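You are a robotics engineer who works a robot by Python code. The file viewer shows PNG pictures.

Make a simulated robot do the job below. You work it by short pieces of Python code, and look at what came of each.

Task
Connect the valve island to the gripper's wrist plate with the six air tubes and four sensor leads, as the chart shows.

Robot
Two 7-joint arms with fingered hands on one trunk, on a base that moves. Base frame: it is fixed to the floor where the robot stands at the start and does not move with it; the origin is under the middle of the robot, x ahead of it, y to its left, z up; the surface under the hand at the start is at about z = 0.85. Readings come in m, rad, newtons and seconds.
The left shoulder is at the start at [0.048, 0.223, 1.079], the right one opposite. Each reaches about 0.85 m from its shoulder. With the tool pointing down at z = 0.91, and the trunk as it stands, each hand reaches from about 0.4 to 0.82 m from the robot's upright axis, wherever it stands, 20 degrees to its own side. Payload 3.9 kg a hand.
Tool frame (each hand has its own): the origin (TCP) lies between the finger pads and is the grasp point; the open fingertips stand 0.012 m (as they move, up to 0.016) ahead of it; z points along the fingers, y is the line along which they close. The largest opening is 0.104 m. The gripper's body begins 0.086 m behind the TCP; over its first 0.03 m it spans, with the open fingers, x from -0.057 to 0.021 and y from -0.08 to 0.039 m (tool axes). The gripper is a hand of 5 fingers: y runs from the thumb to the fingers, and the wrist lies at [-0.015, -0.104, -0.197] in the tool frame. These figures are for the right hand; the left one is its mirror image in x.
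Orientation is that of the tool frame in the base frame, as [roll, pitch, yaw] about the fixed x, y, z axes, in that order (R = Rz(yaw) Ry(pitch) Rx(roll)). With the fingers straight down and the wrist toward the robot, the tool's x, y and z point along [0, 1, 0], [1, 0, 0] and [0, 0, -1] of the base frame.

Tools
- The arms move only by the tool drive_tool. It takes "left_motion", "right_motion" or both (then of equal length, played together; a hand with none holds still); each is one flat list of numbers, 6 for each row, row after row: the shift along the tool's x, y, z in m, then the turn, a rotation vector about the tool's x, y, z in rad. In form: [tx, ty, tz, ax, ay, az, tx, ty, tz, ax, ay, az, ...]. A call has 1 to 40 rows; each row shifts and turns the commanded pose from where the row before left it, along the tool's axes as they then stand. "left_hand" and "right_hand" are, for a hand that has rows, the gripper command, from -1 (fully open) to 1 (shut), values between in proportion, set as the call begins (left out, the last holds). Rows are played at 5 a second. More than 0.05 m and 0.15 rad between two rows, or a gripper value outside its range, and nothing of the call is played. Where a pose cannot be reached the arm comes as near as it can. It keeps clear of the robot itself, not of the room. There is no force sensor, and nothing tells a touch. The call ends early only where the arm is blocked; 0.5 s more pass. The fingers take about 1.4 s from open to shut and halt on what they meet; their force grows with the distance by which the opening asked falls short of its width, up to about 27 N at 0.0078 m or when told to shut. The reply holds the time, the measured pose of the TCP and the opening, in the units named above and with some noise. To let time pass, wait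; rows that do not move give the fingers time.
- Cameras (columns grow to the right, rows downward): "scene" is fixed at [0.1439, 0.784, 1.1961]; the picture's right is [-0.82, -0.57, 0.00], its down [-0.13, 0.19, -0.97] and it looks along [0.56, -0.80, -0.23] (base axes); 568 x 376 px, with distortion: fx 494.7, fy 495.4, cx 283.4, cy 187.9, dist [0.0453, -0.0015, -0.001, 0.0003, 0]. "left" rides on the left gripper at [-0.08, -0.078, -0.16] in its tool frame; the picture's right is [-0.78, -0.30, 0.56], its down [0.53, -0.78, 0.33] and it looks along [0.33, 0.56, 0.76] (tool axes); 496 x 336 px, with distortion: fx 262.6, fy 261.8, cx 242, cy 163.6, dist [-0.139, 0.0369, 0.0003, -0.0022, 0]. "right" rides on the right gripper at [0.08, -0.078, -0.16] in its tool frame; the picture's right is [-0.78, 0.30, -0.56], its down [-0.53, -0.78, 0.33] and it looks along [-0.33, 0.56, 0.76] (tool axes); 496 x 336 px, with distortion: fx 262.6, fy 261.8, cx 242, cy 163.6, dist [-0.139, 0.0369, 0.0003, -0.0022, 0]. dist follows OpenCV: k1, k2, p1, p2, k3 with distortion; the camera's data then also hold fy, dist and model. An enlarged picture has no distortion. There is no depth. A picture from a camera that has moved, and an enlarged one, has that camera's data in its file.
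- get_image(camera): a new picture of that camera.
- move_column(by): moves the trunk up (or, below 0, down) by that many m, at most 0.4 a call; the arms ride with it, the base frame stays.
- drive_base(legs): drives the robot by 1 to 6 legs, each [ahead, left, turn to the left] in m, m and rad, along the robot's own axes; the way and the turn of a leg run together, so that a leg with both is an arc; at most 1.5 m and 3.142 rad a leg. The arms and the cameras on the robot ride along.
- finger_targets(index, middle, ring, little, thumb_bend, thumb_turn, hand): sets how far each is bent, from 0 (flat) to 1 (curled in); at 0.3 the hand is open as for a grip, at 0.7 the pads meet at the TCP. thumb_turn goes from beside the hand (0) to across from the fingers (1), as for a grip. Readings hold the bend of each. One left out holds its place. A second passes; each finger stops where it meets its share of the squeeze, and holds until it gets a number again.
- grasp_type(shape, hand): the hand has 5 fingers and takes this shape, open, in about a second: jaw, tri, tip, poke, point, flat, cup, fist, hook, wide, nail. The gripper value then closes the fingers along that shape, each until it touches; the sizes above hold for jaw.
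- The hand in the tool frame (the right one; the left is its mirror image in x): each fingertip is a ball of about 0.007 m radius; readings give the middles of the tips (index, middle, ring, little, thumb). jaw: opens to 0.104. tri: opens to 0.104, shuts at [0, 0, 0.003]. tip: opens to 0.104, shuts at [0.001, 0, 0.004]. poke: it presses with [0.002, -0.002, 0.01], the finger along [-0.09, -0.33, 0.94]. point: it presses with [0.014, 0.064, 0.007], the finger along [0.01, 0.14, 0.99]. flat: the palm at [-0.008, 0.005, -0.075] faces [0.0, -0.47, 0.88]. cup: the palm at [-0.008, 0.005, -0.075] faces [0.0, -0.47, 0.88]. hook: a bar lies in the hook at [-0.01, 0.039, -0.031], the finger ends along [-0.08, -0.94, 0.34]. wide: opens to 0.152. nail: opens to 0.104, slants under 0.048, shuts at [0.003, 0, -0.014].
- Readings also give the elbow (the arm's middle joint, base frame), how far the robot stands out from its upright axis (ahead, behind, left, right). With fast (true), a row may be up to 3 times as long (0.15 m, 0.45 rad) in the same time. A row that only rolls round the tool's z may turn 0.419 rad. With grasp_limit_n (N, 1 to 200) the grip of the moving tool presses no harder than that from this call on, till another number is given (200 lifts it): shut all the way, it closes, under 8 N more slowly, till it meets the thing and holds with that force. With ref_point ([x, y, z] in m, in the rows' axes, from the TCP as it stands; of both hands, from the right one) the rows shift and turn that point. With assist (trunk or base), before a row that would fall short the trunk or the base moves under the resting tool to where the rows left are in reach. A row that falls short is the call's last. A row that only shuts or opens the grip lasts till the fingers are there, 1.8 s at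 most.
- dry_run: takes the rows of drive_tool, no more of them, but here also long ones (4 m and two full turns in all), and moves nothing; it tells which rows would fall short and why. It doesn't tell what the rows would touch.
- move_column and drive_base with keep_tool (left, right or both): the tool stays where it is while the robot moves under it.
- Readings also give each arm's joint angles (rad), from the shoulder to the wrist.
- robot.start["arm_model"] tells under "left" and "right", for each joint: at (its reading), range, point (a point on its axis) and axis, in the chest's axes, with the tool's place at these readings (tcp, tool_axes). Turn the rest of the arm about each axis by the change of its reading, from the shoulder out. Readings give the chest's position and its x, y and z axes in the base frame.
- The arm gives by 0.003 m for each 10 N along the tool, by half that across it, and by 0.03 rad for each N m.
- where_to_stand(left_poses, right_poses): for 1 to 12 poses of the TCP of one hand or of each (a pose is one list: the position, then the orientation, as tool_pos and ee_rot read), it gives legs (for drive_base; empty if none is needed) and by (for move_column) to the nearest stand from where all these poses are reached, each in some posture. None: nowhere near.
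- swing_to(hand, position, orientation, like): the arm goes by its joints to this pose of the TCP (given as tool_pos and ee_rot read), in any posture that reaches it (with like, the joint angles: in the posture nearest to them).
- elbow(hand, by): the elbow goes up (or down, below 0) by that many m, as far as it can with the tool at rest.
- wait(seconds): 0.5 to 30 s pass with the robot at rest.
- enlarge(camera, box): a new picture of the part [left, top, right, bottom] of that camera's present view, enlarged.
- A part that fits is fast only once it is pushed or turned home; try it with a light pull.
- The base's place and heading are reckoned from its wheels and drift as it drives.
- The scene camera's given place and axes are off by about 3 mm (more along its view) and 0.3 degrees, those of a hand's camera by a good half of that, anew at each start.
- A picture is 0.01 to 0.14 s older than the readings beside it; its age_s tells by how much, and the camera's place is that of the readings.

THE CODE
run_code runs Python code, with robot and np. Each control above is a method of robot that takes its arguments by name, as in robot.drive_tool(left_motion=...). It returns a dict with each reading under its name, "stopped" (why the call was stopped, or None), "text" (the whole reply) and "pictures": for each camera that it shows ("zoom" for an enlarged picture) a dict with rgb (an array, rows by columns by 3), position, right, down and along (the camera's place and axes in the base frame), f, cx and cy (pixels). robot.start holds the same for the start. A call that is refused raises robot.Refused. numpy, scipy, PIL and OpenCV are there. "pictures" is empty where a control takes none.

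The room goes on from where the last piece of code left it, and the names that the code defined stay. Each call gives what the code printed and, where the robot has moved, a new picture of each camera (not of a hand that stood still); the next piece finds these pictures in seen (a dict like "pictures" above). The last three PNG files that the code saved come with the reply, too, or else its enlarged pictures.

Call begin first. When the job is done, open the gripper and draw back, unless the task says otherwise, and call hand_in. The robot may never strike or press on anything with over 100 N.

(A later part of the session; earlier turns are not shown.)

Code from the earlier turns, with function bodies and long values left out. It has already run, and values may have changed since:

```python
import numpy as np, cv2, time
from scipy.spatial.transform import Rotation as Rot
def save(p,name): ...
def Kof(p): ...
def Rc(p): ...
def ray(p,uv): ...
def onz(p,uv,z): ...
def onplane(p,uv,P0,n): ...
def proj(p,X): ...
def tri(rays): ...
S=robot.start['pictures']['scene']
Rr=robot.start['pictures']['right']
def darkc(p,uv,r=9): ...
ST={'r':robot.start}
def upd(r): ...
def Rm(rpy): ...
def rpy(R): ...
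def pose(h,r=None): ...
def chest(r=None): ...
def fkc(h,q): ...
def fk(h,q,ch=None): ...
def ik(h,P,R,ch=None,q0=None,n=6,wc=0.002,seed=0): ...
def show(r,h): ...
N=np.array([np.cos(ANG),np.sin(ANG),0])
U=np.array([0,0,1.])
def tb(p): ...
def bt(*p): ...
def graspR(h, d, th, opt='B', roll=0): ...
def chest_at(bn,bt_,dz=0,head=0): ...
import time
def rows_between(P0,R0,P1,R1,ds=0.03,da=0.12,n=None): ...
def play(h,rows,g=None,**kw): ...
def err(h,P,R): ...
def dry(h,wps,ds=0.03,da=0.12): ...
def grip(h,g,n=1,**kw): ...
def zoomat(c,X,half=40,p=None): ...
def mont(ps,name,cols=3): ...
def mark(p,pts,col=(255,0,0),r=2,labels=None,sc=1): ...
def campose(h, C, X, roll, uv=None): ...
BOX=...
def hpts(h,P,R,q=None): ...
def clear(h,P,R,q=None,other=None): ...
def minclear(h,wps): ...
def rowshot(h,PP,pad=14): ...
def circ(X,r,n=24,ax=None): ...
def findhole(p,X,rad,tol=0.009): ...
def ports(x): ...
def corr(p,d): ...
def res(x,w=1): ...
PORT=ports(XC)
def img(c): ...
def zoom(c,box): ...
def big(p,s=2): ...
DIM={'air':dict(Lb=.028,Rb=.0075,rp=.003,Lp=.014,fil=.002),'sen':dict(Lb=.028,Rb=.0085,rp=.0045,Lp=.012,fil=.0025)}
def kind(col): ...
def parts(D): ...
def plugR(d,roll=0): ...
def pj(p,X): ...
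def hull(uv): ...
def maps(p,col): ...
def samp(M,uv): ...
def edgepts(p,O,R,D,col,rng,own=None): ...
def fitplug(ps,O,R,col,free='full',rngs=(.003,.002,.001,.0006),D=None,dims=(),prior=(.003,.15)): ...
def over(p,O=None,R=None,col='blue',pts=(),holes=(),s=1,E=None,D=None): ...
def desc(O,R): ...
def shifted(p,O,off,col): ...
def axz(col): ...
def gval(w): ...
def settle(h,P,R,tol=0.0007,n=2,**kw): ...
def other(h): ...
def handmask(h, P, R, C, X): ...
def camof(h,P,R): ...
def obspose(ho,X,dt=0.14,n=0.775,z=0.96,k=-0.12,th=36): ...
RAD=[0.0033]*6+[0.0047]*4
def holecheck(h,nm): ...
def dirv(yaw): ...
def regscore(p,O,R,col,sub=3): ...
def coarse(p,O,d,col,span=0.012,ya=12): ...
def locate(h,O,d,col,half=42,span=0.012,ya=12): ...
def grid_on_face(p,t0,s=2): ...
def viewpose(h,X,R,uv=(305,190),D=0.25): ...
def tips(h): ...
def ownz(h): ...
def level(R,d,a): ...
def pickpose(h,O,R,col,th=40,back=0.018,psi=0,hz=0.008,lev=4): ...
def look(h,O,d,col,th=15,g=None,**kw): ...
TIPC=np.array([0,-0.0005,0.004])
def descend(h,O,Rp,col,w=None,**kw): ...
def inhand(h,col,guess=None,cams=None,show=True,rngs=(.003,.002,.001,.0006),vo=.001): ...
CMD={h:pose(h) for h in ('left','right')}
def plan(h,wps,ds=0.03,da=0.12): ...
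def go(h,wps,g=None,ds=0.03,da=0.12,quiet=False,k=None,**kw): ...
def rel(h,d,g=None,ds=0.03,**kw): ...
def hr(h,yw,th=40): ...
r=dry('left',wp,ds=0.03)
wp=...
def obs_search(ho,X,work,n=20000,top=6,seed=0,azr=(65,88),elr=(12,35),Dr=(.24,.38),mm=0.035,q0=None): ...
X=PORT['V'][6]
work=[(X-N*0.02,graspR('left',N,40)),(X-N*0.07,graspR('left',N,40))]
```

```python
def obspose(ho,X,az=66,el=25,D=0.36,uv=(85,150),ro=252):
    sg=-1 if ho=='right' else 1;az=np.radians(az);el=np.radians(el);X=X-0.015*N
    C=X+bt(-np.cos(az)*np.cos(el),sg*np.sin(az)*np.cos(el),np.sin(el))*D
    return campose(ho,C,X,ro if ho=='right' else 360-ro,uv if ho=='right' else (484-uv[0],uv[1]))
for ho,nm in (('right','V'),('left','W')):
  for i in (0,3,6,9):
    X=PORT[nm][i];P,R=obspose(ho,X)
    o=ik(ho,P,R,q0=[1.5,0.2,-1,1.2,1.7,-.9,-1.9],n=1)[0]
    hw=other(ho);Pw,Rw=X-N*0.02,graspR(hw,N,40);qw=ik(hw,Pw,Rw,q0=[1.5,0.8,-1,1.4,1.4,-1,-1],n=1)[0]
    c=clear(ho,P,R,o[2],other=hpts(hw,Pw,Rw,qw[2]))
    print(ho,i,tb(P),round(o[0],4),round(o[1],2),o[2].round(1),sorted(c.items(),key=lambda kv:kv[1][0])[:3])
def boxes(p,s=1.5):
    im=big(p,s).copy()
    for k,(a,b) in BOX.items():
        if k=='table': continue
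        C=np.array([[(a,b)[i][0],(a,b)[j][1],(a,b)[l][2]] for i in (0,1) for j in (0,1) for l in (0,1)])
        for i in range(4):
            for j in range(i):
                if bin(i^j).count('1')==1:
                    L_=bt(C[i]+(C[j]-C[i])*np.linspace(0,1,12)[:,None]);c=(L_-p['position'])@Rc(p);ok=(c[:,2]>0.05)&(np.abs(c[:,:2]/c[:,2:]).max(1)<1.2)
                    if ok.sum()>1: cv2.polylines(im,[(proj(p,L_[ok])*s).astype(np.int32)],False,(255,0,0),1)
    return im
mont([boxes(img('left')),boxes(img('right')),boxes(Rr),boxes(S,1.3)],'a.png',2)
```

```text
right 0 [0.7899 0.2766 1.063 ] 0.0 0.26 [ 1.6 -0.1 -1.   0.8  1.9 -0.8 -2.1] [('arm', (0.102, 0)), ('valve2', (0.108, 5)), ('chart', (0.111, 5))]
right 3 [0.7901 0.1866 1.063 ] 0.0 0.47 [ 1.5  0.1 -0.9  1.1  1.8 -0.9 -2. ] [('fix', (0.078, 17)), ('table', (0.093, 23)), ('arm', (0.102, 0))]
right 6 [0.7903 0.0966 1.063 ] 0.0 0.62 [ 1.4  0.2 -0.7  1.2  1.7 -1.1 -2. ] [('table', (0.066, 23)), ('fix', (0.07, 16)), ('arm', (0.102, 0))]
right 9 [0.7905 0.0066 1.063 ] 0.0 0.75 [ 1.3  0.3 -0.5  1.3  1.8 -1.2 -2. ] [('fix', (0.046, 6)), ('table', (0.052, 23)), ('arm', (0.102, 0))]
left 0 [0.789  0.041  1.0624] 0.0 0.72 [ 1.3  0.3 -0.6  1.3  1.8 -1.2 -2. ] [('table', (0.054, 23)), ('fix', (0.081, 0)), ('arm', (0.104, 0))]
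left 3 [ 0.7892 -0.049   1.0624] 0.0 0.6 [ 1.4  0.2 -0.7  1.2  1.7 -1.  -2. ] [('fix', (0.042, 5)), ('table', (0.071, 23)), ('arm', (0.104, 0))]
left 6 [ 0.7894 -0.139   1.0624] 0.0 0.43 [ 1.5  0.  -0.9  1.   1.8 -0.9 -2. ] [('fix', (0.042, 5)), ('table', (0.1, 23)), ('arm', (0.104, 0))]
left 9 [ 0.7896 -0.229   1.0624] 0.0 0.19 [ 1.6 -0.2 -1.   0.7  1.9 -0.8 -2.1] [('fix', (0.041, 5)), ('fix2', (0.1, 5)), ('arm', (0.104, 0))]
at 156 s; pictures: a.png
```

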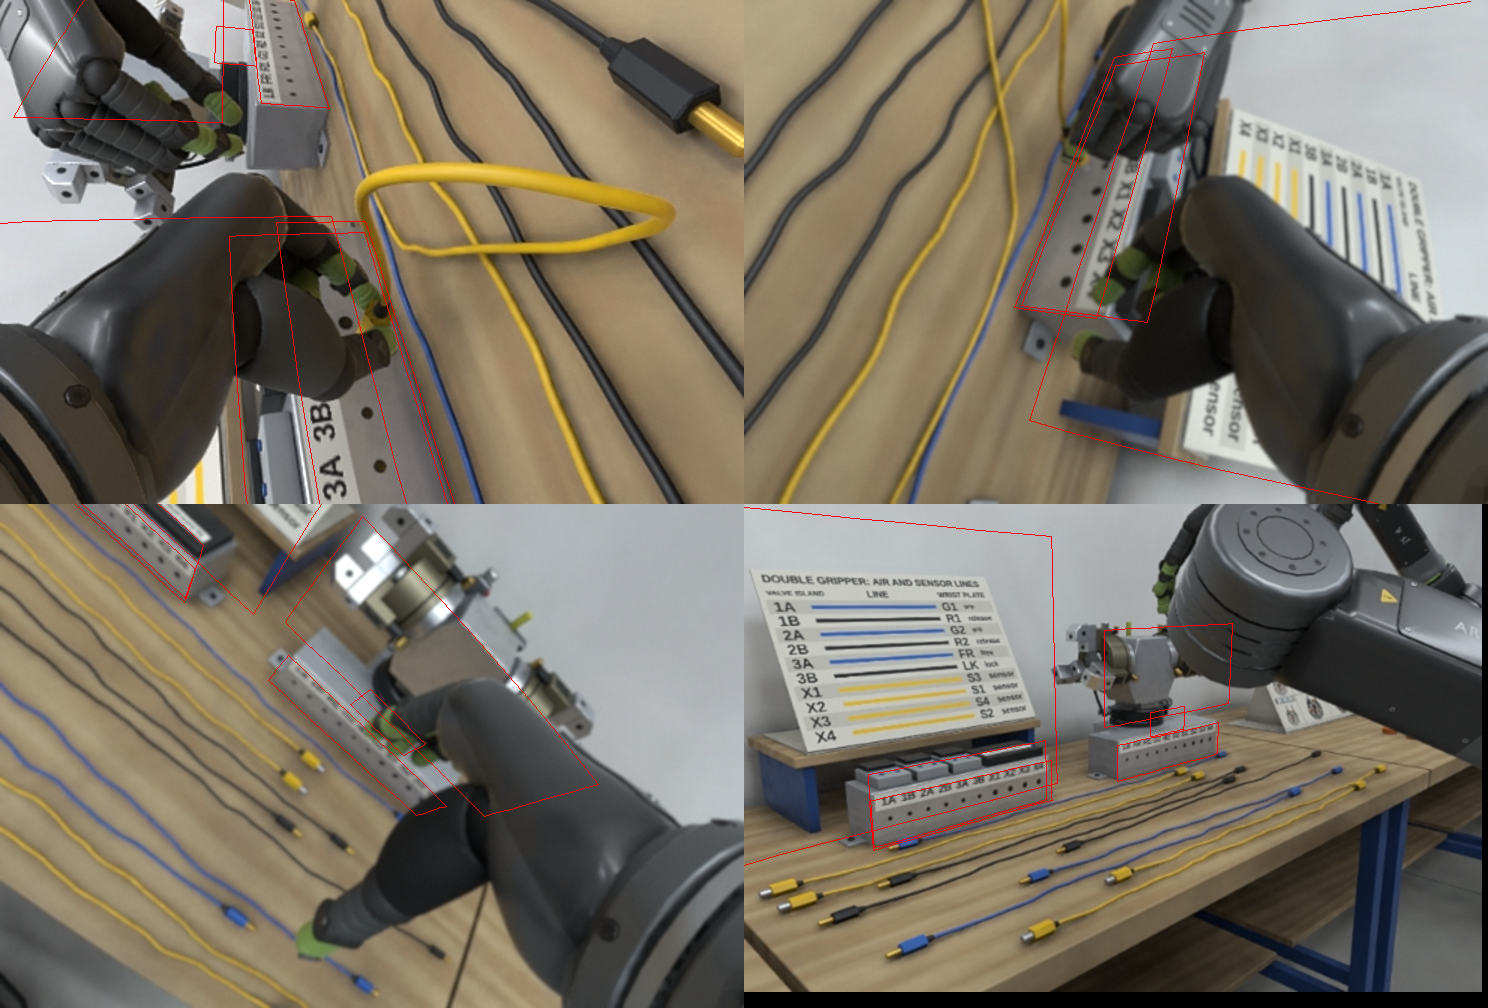

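```python
for a,b in (((243,131),(231,45)),((263,98),(266,11)),((228,168),(199,28))):
    X_,e=tri([ray(S,a),ray(Rr,b)]);print(tb(X_),e[0])
wp=[(bt(0.76,0.09,1.03),obspose('right',PORT['V'][6])[1]),obspose('right',PORT['V'][6])];print(minclear('right',wp));r=dry('right',wp)
if 'every row' in r['text']:
    go('right',wp);print(ST['r']['right_elbow'],ST['r']['right_joint angles'])
    mont([ownz('left'),zoomat('right',pose('left')[0]+0.03*N,42)],'a.png')
```

```text
[ 0.9532 -0.0297  1.0344] 0.022716273098945434
[ 0.9202 -0.0507  1.1327] 0.0019476151256893387
[0.9632 0.0369 0.9687] 0.005765126448871624
[('arm', (0.066, 2)), ('valve', (0.067, 0)), ('valve2', (0.067, 0))]
every row is in reach
right fingertips at the last pose, as now bent (base frame): [[0.79, -0.031, 1.063], [0.763, -0.072, 1.088], [0.764, -0.077, 1.106], [0.762, -0.08, 1.118], [0.805, -0.058, 1.061]]
right at [0.7915 0.0955 1.0635] err mm [-1.2  1.2 -0.5] deg [0.2 0.1 0.1] w 0.0164
[0.4438, -0.3711, 1.0302] [1.518, 0.346, -1.014, 1.225, 2.059, -0.867, -2.042]
at 158 s; pictures: scene, right, a.png
```

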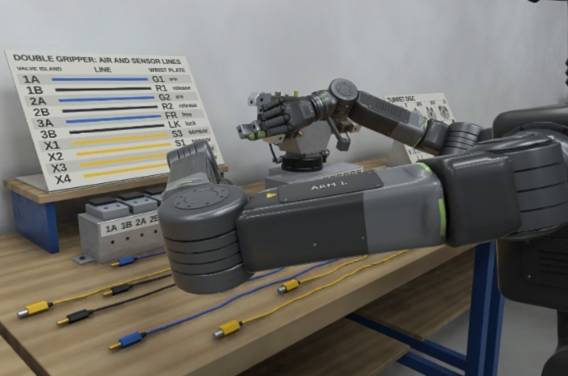

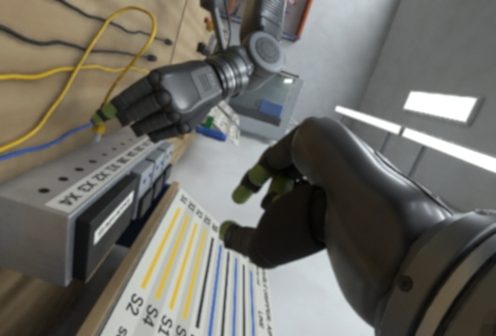

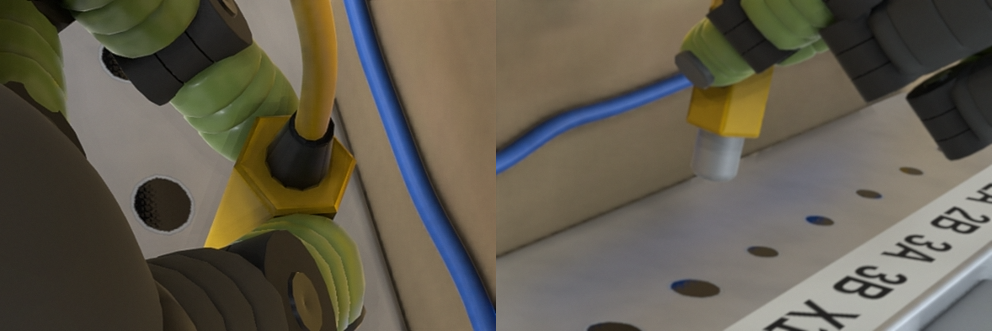

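```python
BOX['fix']=((.885,-.43,.96),(1.1,-.02,1.15));BOX['chart']=((.945,0.03,.85),(1.2,.58,1.3))
lib14=r'''
FILLED={'V':{},'W':{}}
def fingercaps(h):
    P,R=pose(h);f=np.array(ST['r'][h+'_fingertips']);s=np.array([1 if h=='right' else -1,1,1])
    i0,t0=f[0],f[4];W=lambda a:P+R@np.array(a)
    i1=i0+np.array([.002,.0105,-.013])*s;i2=i0+np.array([.007,.021,-.036])*s;i3=np.array([.012,.032,-.078])*s
    t1=t0+np.array([0,-.011,-.019]);t2=t0+np.array([0,-.02,-.05]);t3=np.array([0,-.026,-.09])
    caps=[(i0,i1,.0075),(i1,i1,.0095),(i1,i2,.0095),(i2,i3,.0105),(t0,t1,.0085),(t1,t1,.011),(t1,t2,.0115),(t2,t3,.0175)]
    for x,z in ((-.009,-.031),(-.028,-.035),(-.047,-.04)):
        a=np.array([x,.028,z])*s;caps+=[(a,np.array([x,.03,-.078])*s,.0105),(a,np.array([x,.002,z])*s,.01)]
    return [(W(a),W(b),r) for a,b,r in caps]
def occluded(C,X,caps,m=0.0005):
    X=np.atleast_2d(X);out=np.zeros(len(X),bool);d=X-C;L=np.linalg.norm(d,axis=1);d=d/L[:,None]
    for a,b,r in caps:
        n=max(2,int(np.linalg.norm(b-a)/0.003)+1);Y=a+(b-a)*np.linspace(0,1,n)[:,None]-C
        s=np.minimum(d@Y.T,L[:,None]);dist=np.linalg.norm(Y[None]-s[...,None]*d[:,None],axis=2);out|=(dist<r+m).any(1)
    return out
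def plugcaps():
    out=[]
    for nm in 'VW':
        for i in FILLED[nm]: out.append((PORT[nm][i]-N*0.005,PORT[nm][i]-N*0.03,0.0085))
    return out
def modeledges(p,O,R,D,caps):
    prt=parts(D);uvs=[pj(p,O+X@R.T) for X in prt];hs=[hull(u) for u in uvs];polys=[u[h].astype(np.float32) for u,h in zip(uvs,hs)]
    H,W=p['rgb'].shape[:2];s=p['f']/((O-p['position'])@Rc(p))[2];out=[];front=(p['position']-O)@R[:,0]>0
    for pi in (0,1):
        uv=uvs[pi];h=hs[pi];cen=polys[pi].mean(0);acc=0;step=max(2,0.0006*s)
        for a,b in zip(h,np.roll(h,-1)):
            e=uv[b]-uv[a];L=np.linalg.norm(e)
            if L<1e-6: continue
            nr=np.array([e[1],-e[0]])/L;nr*=np.sign(nr@(uv[a]-cen))
            while acc<L:
                f=acc/L;acc+=step;x=uv[a]+e*f
                if not(4<x[0]<W-4 and 4<x[1]<H-4): continue
                if any(cv2.pointPolygonTest(polys[j],(float(x[0]),float(x[1])),True)>-0.0005*s for j in range(3) if j!=pi and not(pi==0 and j==1 and not front) and not(pi==0 and j==2 and front and False)): continue
                X=prt[pi][a]*(1-f)+prt[pi][b]*f
                if pi==1 and (tb(O+R@X)[0]>FACE): continue
                out.append((pi,*X,*nr))
            acc-=L
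    out=np.array(out).reshape(-1,6)
    if len(out): out=out[~occluded(p['position'],O+out[:,1:4]@R.T,caps)]
    return out,s
FACE=0.8468
def gmaps(p,col,sig):
    key='_g%s%.1f'%(col,sig)
    if key not in p:
        Mb,Mp,green,lum=maps(p,col);a=p['rgb'].astype(np.float32)
        if col=='black': Mb=np.clip((np.log(150)-np.log(lum+5))/1.0,0,1.5)*(1-0.6*np.clip(((a[...,1]-a[...,2])/(a.sum(2)+30)-0.02)/0.06,0,1))
        if col=='yellow': Mp=np.dstack([np.log(lum+5)*1.5,(a[...,0]-a[...,2])/(a.sum(2)+30)*6])
        def gr(M):
            M=cv2.GaussianBlur(M.astype(np.float32),(0,0),sig);k=2.5*np.hypot(sig,1.5)/8
            return cv2.Sobel(M,-1,1,0)*k,cv2.Sobel(M,-1,0,1)*k
        p[key]=(gr(Mb),gr(Mp))
    return p[key]
def edgescore(p,col,sig,uv,E):
    gb,gp=gmaps(p,col,sig);nx,ny=E[:,4],E[:,5];b=E[:,0]==0;out=np.zeros(uv.shape[:2],np.float32)
    if b.any(): out[:,b]=np.clip(-(samp(gb[0],uv[:,b])*nx[b]+samp(gb[1],uv[:,b])*ny[b]),-0.1,1)
    q=~b
    if q.any():
        if col=='yellow':
            g=samp(gp[0],uv[:,q])*nx[q][:,None]+samp(gp[1],uv[:,q])*ny[q][:,None];out[:,q]=np.clip(np.linalg.norm(g,axis=2),0,0.6)
        else: out[:,q]=np.clip(-(samp(gp[0],uv[:,q])*nx[q]+samp(gp[1],uv[:,q])*ny[q]),-0.1,1)
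    return out
def cemfit(ps,O,R,col,caps,sp=.002,sa=.07,sr=.15,vo=None,seed=0,pw=1.0):
    D=DIM[kind(col)];rs=np.random.RandomState(seed);nv=len(ps);vo=vo if vo is not None else [.0003]*nv
    c0=np.array([-0.012,0,0]);C0=O+R@c0;s0=np.r_[[sp]*3,sr,sa,sa,np.repeat(vo,2)];mu=np.zeros(6+2*nv);Cv=np.diag(s0**2)
    def un(x): Rq=R@Rot.from_rotvec(x[3:6]).as_matrix();return C0+x[:3]-Rq@c0,Rq
    for it,smm in enumerate([1,1,1,.7,.7,.7,.45,.45,.45,.3,.3,.3,.2,.2,.2,.2,.2,.2]):
        o,r=un(mu);Xs=rs.multivariate_normal(mu,Cv,500);Xs[0]=mu;Rs=R@Rot.from_rotvec(Xs[:,3:6]).as_matrix();Os=C0+Xs[:,:3]-Rs@c0;sc=-pw*0.5*((Xs/s0)**2).sum(1);info=[]
        for vi,p in enumerate(ps):
            E,s=modeledges(p,o,r,D,caps)
            if not len(E): info.append((E,None,None));continue
            Xw=Os[:,None]+np.einsum('sij,nj->sni',Rs,E[:,1:4]);uv=pj(p,Xw.reshape(-1,3)).reshape(len(Xs),-1,2)+Xs[:,None,6+2*vi:8+2*vi]*s
            es=edgescore(p,col,round(max(0.8,smm*s/1000),1),uv,E);sc+=es.sum(1);info.append((E,es[0],uv[0]))
        el=Xs[np.argsort(-sc)[:50]];Cv=0.6*np.cov((el-mu*0).T)+0.25*Cv+0.3*np.outer(el.mean(0)-mu,el.mean(0)-mu);mu=el.mean(0)
    o,r=un(mu);return o,r,dict(score=float(sc[0]),off=(mu[6:]*1000).round(1),n=[len(i[0]) for i in info],good=[int((i[1]>0.15).sum()) if i[1] is not None else 0 for i in info],info=info,ps=[shifted(p,o,mu[6+2*i:8+2*i],col) for i,p in enumerate(ps)])
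def holeshift(p,nm,caps,rng=0.0035):
    g=np.log(cv2.GaussianBlur(p['rgb'].astype(np.float32).mean(2),(0,0),1.0)+5);H,W=g.shape;A=[];Bo=[];ids=[];S_=[]
    for i in range(10):
        if i in FILLED[nm]: continue
        X=PORT[nm][i];c=(X-p['position'])@Rc(p)
        if c[2]<0.05: continue
        ring=circ(X,RAD[i],32);uv=pj(p,ring);ok=(uv[:,0]>6)&(uv[:,0]<W-6)&(uv[:,1]>6)&(uv[:,1]<H-6)&~occluded(p['position'],ring,caps,0.001)
        if ok.sum()<14: continue
        tg=np.roll(uv,-1,0)-np.roll(uv,1,0);nr=np.c_[tg[:,1],-tg[:,0]];nr/=np.linalg.norm(nr,axis=1)[:,None];nr*=np.sign((nr*(uv-uv.mean(0))).sum(1))[:,None]
        A.append(uv[ok]);Bo.append(nr[ok]);ids+=[i]*ok.sum();S_+=[p['f']/c[2]]*ok.sum()
    if not A: return None
    A=np.vstack(A);Bo=np.vstack(Bo);S_=np.array(S_);ids=np.array(ids);c=np.zeros(2);s=S_.mean()
    for r_,n,w in ((rng,21,.0007),(.0005,11,.0004),(.00015,7,.0003)):
        sh=c+np.stack(np.meshgrid(np.linspace(-r_,r_,n),np.linspace(-r_,r_,n)),-1).reshape(-1,2);uv=A[None]+sh[:,None]*S_[None,:,None];w=max(1.5,w*s)
        v=np.clip(samp(g,uv+Bo*w)-samp(g,uv-Bo*w),-0.2,0.9);k=v.sum(1).argmax();c=sh[k]
    good=[int(i) for i in np.unique(ids) if np.mean(v[k][ids==i]>0.2)>0.6]
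    return (c,good) if good else None
def moved(p,c):
    q={k:v for k,v in p.items()};q['position']=p['position']-Rc(p)[:,:2]@c;return q
def ov(p,O,R,col,inf=None,nm=None,s=1):
    im=over(p,O,R,col,holes=[(PORT[nm][i],RAD[i]) for i in range(10) if i not in FILLED[nm] and ((PORT[nm][i]-p['position'])@Rc(p))[2]>0.05] if nm else (),s=s)
    if inf is not None and inf[1] is not None:
        for u,e in zip(inf[2],inf[1]): cv2.circle(im,(int(round((u[0]+.5)*s-.5)),int(round((u[1]+.5)*s-.5))),1,(0,255,0) if e>0.15 else (255,255,255),-1)
    return im
GR={}
def measure(h,col,nm,i,sp=.002,sa=.07,sr=.15,obs=True,seeds=2):
    P,R=pose(h);o,r=GR[h];O=P+R@o;Rq=R@r;caps=fingercaps(h)+plugcaps();hc=caps+[(O-Rq[:,0]*.03,O+Rq[:,0]*0.008,0.008)];X=PORT[nm][i]
    po=ownz(h);hs=holeshift(po,nm,hc)
    if hs is None or True:
        hs2=holeshift(zoom(h,[160,140,330,335] if h=='left' else [154,140,324,335]),nm,hc);hs=hs or hs2
    ps=[moved(po,hs[0]) if hs else po];vo=[.00015 if hs else .0009];txt='own holes %s %s'%((hs[0]*1000).round(1),hs[1]) if hs else 'own: no holes'
    if obs:
        p2=zoomat(other(h),(O+X)/2-0.008*N,42);h2=holeshift(p2,nm,hc)
        if h2 is None: h2=holeshift(zoomat(other(h),X,84),nm,hc)
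        ps.append(moved(p2,h2[0]) if h2 else p2);vo.append(.00025 if h2 else .0012);txt+=' | obs holes %s %s'%((h2[0]*1000).round(1),h2[1]) if h2 else ' | obs: no holes'
    fits=[cemfit(ps,O,Rq,col,caps,sp,sa,sr,vo,seed=k) for k in range(seeds)];fits.sort(key=lambda f:-f[2]['score']);O,Rq,inf=fits[0]
    Lp=DIM[kind(col)]['Lp'];tip=O+Rq[:,0]*Lp;f=np.array(ST['r'][h+'_fingertips']);Rl=plugR(Rq[:,0])
    print(txt);print(desc(O,Rq),'tip-hole mm',(tb(tip-X)*1000).round(1),'good',inf['good'],inf['n'],inf['off'],'score',[round(f_[2]['score']) for f_ in fits],'spread',(np.linalg.norm(fits[-1][0]+fits[-1][1][:,0]*Lp-tip)*1000).round(1))
    print('tips in plug',(Rl.T@(P+R@f[0]-O)*1000).round(1),(Rl.T@(P+R@f[4]-O)*1000).round(1),'w',ST['r'][h+'_grip_width'])
    GR[h]=(R.T@(O-P),R.T@Rq);ST['plug']=(O,Rq,CMD[h])
    return O,Rq,[ov(p,O,Rq,col,f_,nm,1.4) for p,f_ in zip(inf['ps'],inf['info'])]
'''
open('lib14.py','w').write(lib14);exec(lib14)
def nominal(h,back=0.018,e=0.002):
    Rt=hr(h,0);Rq=plugR(N,np.pi/6);return (TIPC+Rt.T@(N*back-U*e),Rt.T@Rq)
GR['left']=nominal('left')
t0=time.time();O,Rq,ims=measure('left','yellow','V',6,sp=.003,sa=.1,seeds=3);print(time.time()-t0);mont(ims,'a.png')
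```

```text
own holes [1.4 0.2] [7] | obs holes [0.3 0. ] [2, 3, 4, 5, 6, 7]
O [0.8062 0.222  0.8882] yaw 0.1 pitch -4.0 roll -26 tip-hole mm [-27.6  -0.3   0.5] good [52, 112] [52, 117] [-0.1  0.  -0.1 -0.1] score [119, 119, 119] spread 0.0
tips in plug [-20.7 -12.5   3.8] [-20.4  12.6   2.9] w 0.009
11.631547689437866
at 158 s; pictures: a.png
```

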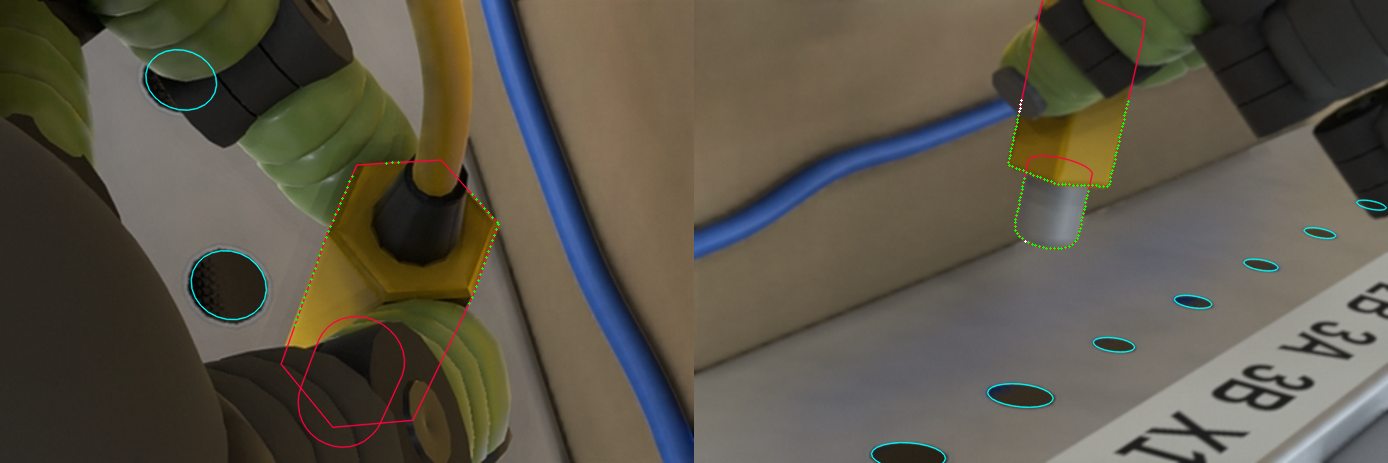

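```python
lib15=r'''
def align(h,col,nm,i,gap,rot=True,ds=0.01,**kw):
    O,Rq,(Pc,Rcm)=ST['plug'];tip=O+Rq[:,0]*DIM[kind(col)]['Lp'];X=PORT[nm][i]-N*gap
    ax=np.cross(Rq[:,0],N);dR=Rot.from_rotvec(ax/np.linalg.norm(ax)*np.arcsin(np.linalg.norm(ax))*float(rot)).as_matrix()
    P=X+dR@(Pc-tip);R=dR@Rcm
    back=(P-CMD[h][0])@N
    wp=[(P-N*back*0.5,R),(P,R)] if back>0.012 else [(P,R)]
    go(h,wp,ds=ds,da=0.04,k=0,quiet=True,**kw)
'''
open('lib15.py','w').write(lib15);exec(lib15)
align('left','yellow','V',6,0.003)
O,Rq,ims=measure('left','yellow','V',6,sp=.001,sa=.03,sr=.05,seeds=1);mont(ims,'a.png')
```

```text
own holes [0.8 0.4] [7] | obs holes [ 0.3 -0. ] [4, 5, 7, 8]
O [0.8311 0.2232 0.8859] yaw 1.0 pitch 0.1 roll -26 tip-hole mm [-2.7  1.1 -0.8] good [53, 105] [53, 114] [-0.1  0.  -0.1 -0.2] score [109] spread 0.0
tips in plug [-20.3 -12.8   2.6] [-19.7  12.3   1.6] w 0.009
at 160 s; pictures: scene, left, a.png
```

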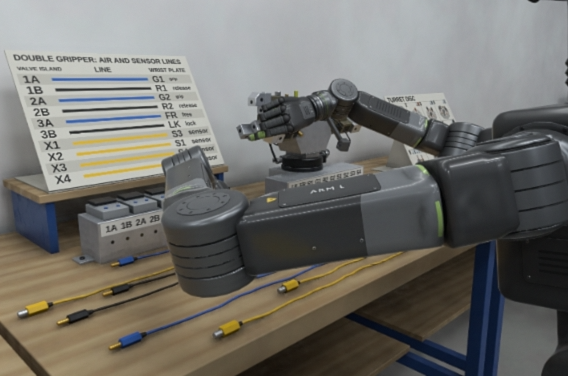

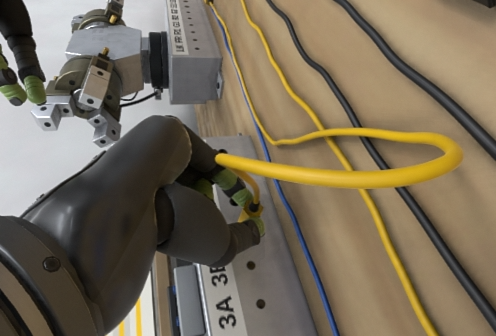

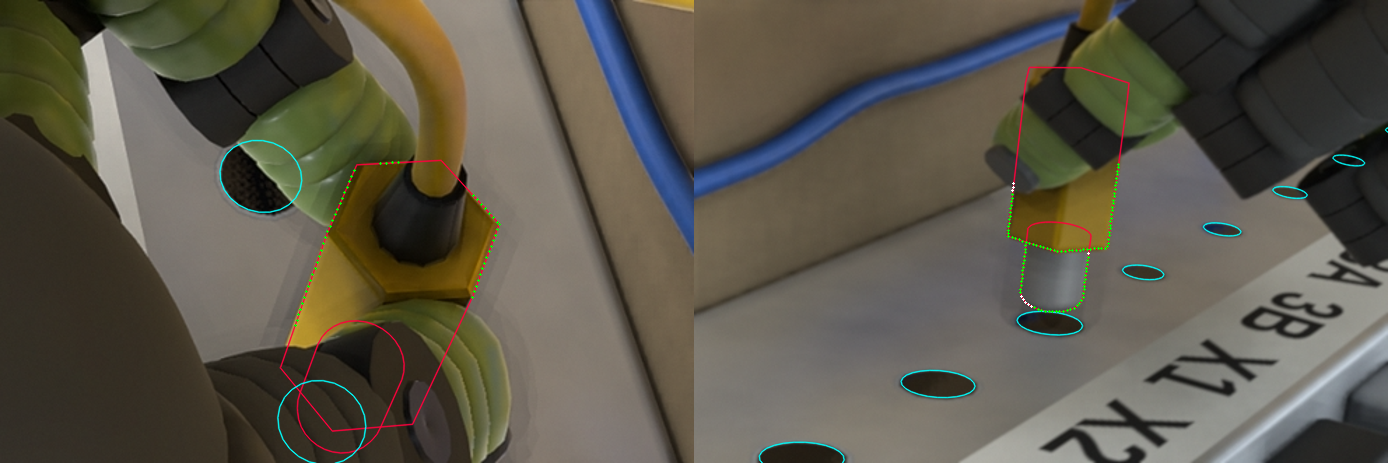

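```python
align('left','yellow','V',6,0.002,rot=0.5)
rel('left',(0.008,0,0),ds=0.002,k=0)
O,Rq,ims=measure('left','yellow','V',6,sp=.0015,sa=.04,sr=.05,seeds=1);mont(ims,'a.png')
```

```text
left at [0.8159 0.2211 0.8931] err mm [1.7 0.6 0.1] deg [ 0.  -0.2 -0. ] w 0.0091
own holes [ 0.5 -0. ] [4, 5] | obs holes [ 0.2 -0. ] [5, 7, 8]
O [0.8374 0.2229 0.8869] yaw 1.0 pitch -0.2 roll -27 tip-hole mm [3.6 0.8 0.1] good [56, 81] [56, 82] [-0.   0.  -0.1 -0.1] score [99] spread 0.0
tips in plug [-19.6 -13.2   3.1] [-19.7  11.6   2.6] w 0.0091
at 161 s; pictures: scene, left, a.png
```

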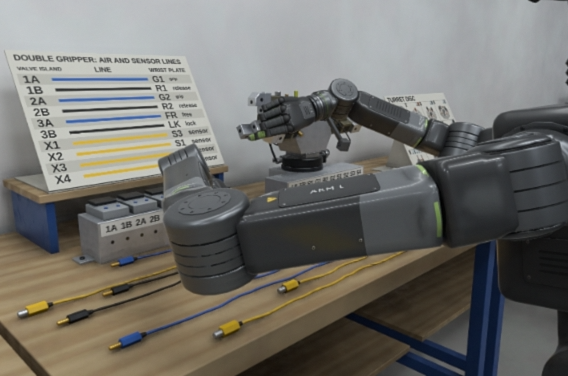

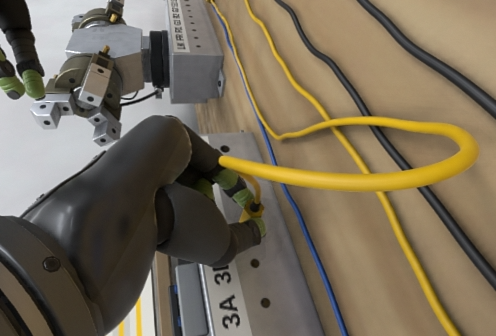

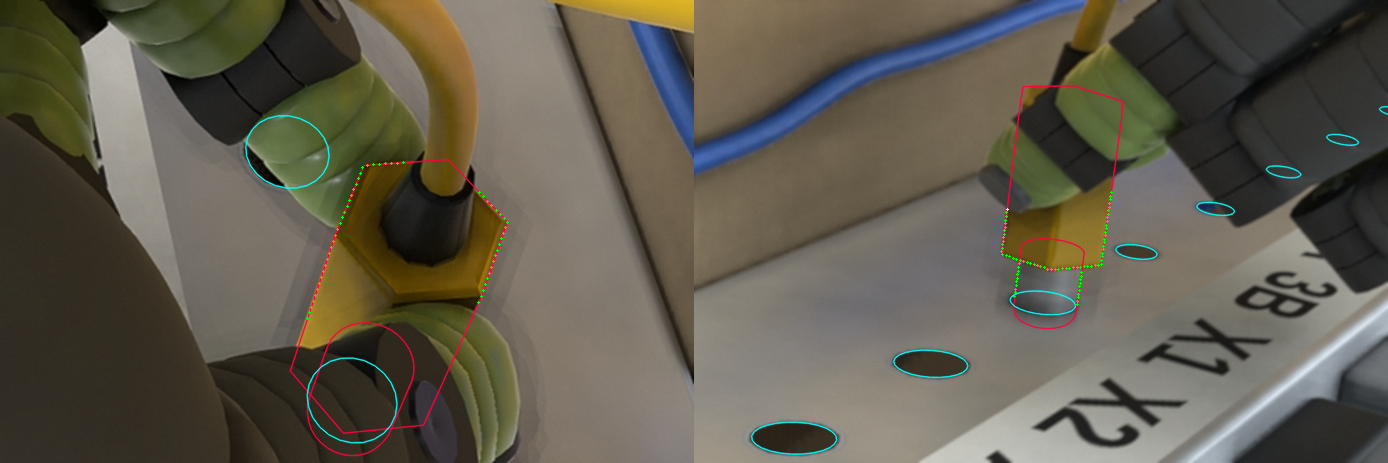

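```python
allim=[]
for k in range(2):
    rel('left',(0.005,0,0),ds=0.002,k=0,grasp_limit_n=16)
    O,Rq,ims=measure('left','yellow','V',6,sp=.0015,sa=.04,sr=.05,seeds=1);allim+=ims
mont(allim,'a.png',2)
```

```text
left at [0.8198 0.2199 0.8934] err mm [ 2.8  1.8 -0.2] deg [ 0.  -0.2 -0. ] w 0.0081
own holes [0. 0.] [4, 5] | obs holes [ 0.3 -0.1] [5, 7, 8]
O [0.8407 0.2219 0.8864] yaw 1.9 pitch 1.3 roll -27 tip-hole mm [6.9 0.  0. ] good [50, 74] [50, 74] [-0.  -0.  -0.1 -0.1] score [94] spread 0.0
tips in plug [-20.8 -13.8   1.9] [-20.5  10.1   3.6] w 0.0081
left at [0.8227 0.2221 0.8925] err mm [ 5.  -0.4  0.7] deg [-0.  -0.4  0. ] w 0.0081
own holes [-0.6  0.1] [4, 5] | obs holes [ 1.1 -0.4] [5, 7, 8]
O [0.8417 0.2221 0.8863] yaw 3.7 pitch 1.9 roll -26 tip-hole mm [ 7.9  0.6 -0. ] good [46, 65] [46, 66] [-0.  -0.  -0.1 -0.1] score [84] spread 0.0
tips in plug [-18.9 -10.6   1.3] [-19.4  11.7   2.7] w 0.0081
at 164 s; pictures: scene, left, a.png
```

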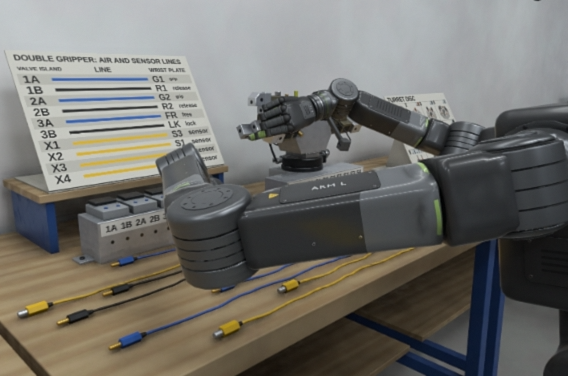

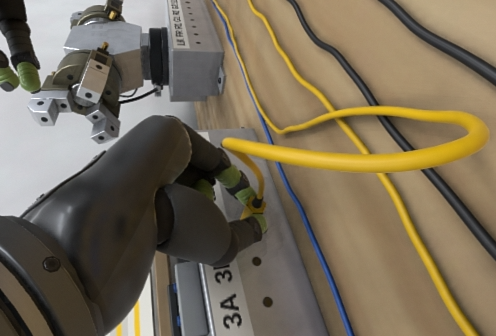

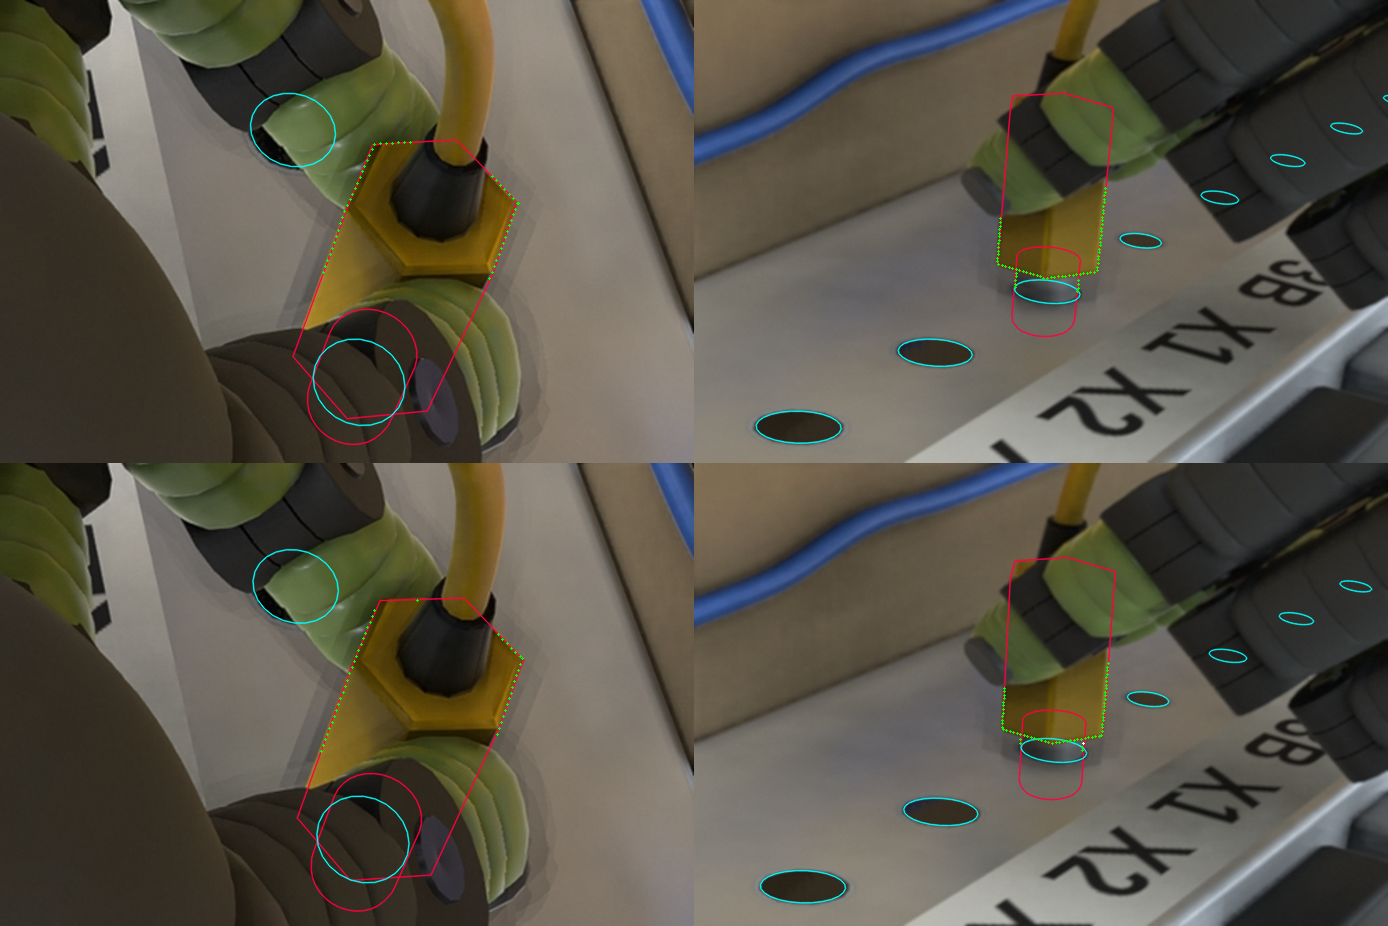

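```python
allim=[]
rel('left',(0.0,0.0015,0.0007),ds=0.002,k=0)
O,Rq,ims=measure('left','yellow','V',6,sp=.0015,sa=.04,sr=.05,seeds=1);allim+=ims
rel('left',(0.003,0.0,0.0),ds=0.0015,k=0)
O,Rq,ims=measure('left','yellow','V',6,sp=.0015,sa=.04,sr=.05,seeds=1);allim+=ims
mont(allim,'a.png',2);print(ST['r']['left_fingertips'])
```

```text
left at [0.8237 0.2221 0.8944] err mm [ 3.9  1.1 -0.5] deg [ 0.  -0.5  0.1] w 0.0081
own holes [0.  1.6] [4, 5] | obs holes [ 1.2 -0.4] [5, 7, 8]
O [0.8423 0.2218 0.8865] yaw 2.4 pitch 0.9 roll -27 tip-hole mm [ 8.5  0.  -0.1] good [56, 62] [56, 63] [ 0. -0.  0.  0.] score [91] spread 0.0
tips in plug [-18.3 -11.7   3.3] [-19.2  11.5   4. ] w 0.0081
left at [0.8268 0.2213 0.8937] err mm [3.9 1.9 0.2] deg [ 0.1 -0.2  0.1] w 0.0079
own holes [ 0.7 -0.7] [4, 5] | obs holes [ 1.3 -0.2] [5, 7, 8]
O [0.8462 0.2224 0.8863] yaw 2.4 pitch 0.7 roll -28 tip-hole mm [12.4  0.6 -0.2] good [45, 59] [45, 60] [-0.   0.  -0.1 -0. ] score [80] spread 0.0
tips in plug [-19.2 -11.7   2.1] [-20.   10.2   3.4] w 0.0079
[[-0.0038, 0.011, 0.0052], [0.0076, -0.003, -0.0586], [0.0247, -0.0048, -0.0652], [0.0362, -0.0064, -0.07], [-0.0033, -0.0107, 0.0016]]
at 165 s; pictures: scene, left, a.png
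```

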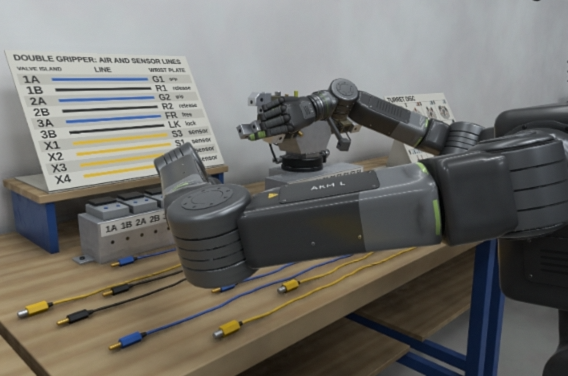

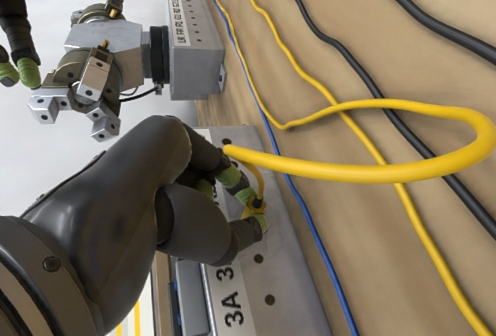

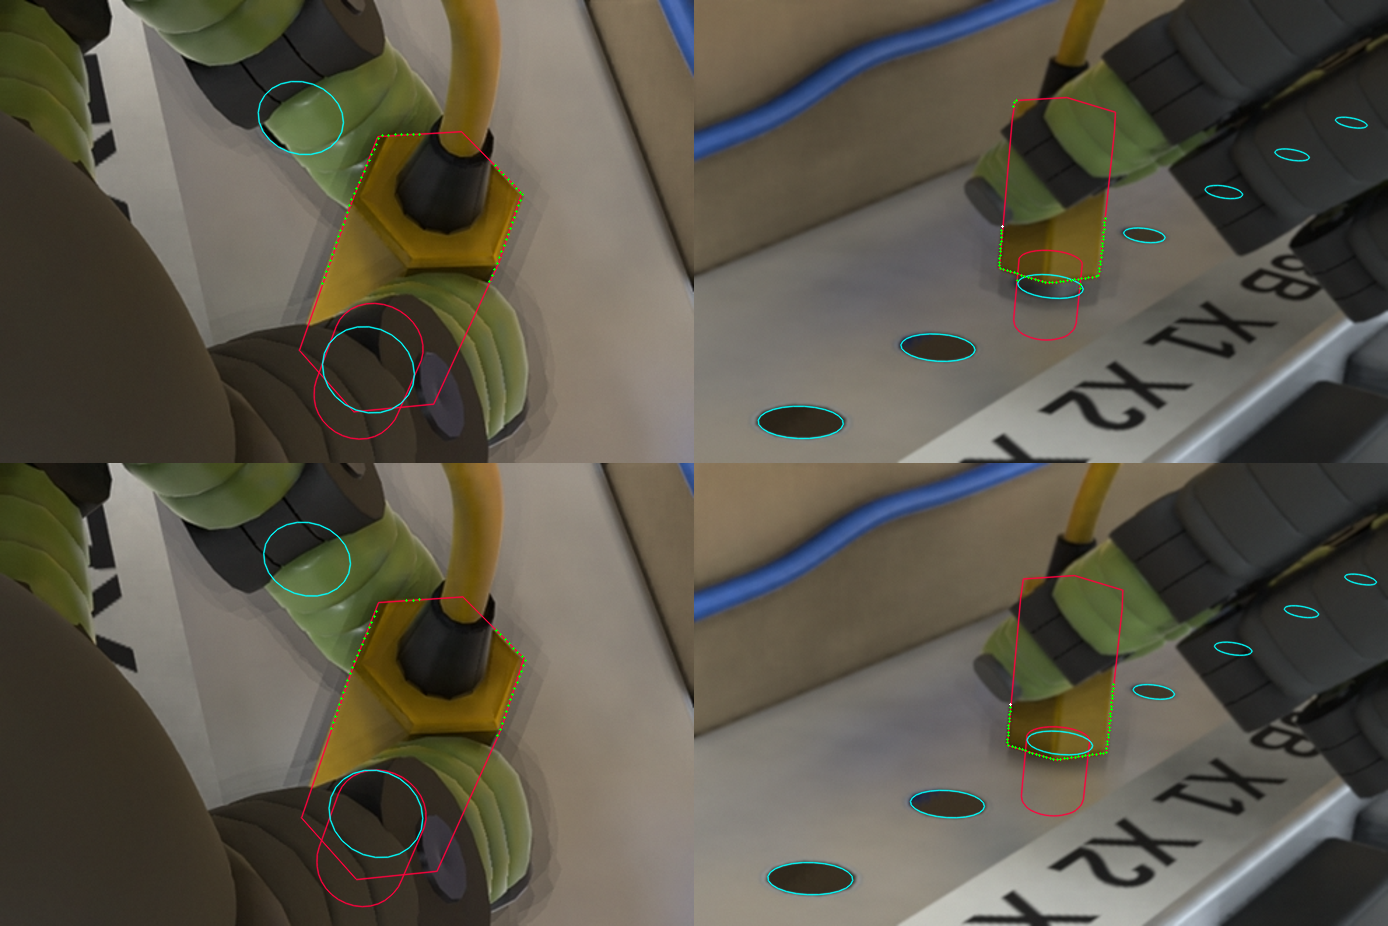

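```python
allim=[]
rel('left',(0.002,0.0008,0.0),ds=0.001,k=0)
O,Rq,ims=measure('left','yellow','V',6,sp=.0015,sa=.04,sr=.05,seeds=1);allim+=ims
rel('left',(-0.009,-0.0015,-0.0005),ds=0.003,k=0)
O,Rq,ims=measure('left','yellow','V',6,sp=.002,sa=.04,sr=.05,seeds=1);print(ST['r']['left_fingertips'])
rel('left',(-0.004,0,0),ds=0.002,k=0)
O,Rq,ims=measure('left','yellow','V',6,sp=.002,sa=.04,sr=.05,seeds=1);allim+=ims
mont(allim,'a.png',2);print(ST['r']['left_fingertips'])
```

```text
left at [0.8287 0.2227 0.8948] err mm [ 4.   1.3 -0.9] deg [ 0.2 -0.4  0.2] w 0.008
own holes [ 0.2 -0. ] [4, 5] | obs holes [ 1.3 -0.4] [5, 7, 8]
O [0.8466 0.2227 0.8864] yaw 2.9 pitch 0.5 roll -26 tip-hole mm [12.7  1.  -0.2] good [59, 61] [60, 61] [ 0. -0. -0. -0.] score [91] spread 0.0
tips in plug [-17.8 -10.6   3. ] [-18.6  12.1   4.3] w 0.008
left at [0.8255 0.2217 0.8924] err mm [-1.9  0.8  1. ] deg [ 0.  0. -0.] w 0.0078
own holes [0.2 0.3] [4, 5] | obs holes [1.3 0.3] [5, 7, 8]
O [0.8467 0.2232 0.8865] yaw 2.3 pitch 0.0 roll -26 tip-hole mm [12.9  1.4 -0.2] good [47, 61] [47, 63] [-0.1  0.  -0.2 -0.1] score [79] spread 0.0
tips in plug [-20.4 -12.    2.7] [-19.6  11.9   2.2] w 0.0078
[[-0.0017, 0.011, 0.0039], [0.0074, -0.0017, -0.0587], [0.0247, -0.0048, -0.0652], [0.0367, -0.0056, -0.071], [-0.0013, -0.0129, 0.0027]]
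left at [0.8234 0.2226 0.8935] err mm [-3.8 -0.1 -0.1] deg [ 0.2  0.3 -0.4] w 0.0072
own holes [0.2 0.5] [4, 5] | obs holes [1.3 0.2] [5, 7, 8]
O [0.8449 0.2236 0.8862] yaw -0.2 pitch -0.0 roll -25 tip-hole mm [11.1  1.2 -0.5] good [42, 69] [42, 70] [-0.  -0.  -0.1 -0.1] score [89] spread 0.0
tips in plug [-23.  -13.2   1.9] [-20.4   9.7   3.6] w 0.0072
[[-0.0054, 0.0118, 0.0035], [0.0074, -0.0017, -0.0587], [0.0247, -0.0048, -0.0652], [0.0367, -0.0056, -0.071], [-0.0012, -0.011, 0.0028]]
at 168 s; pictures: scene, left, a.png
```

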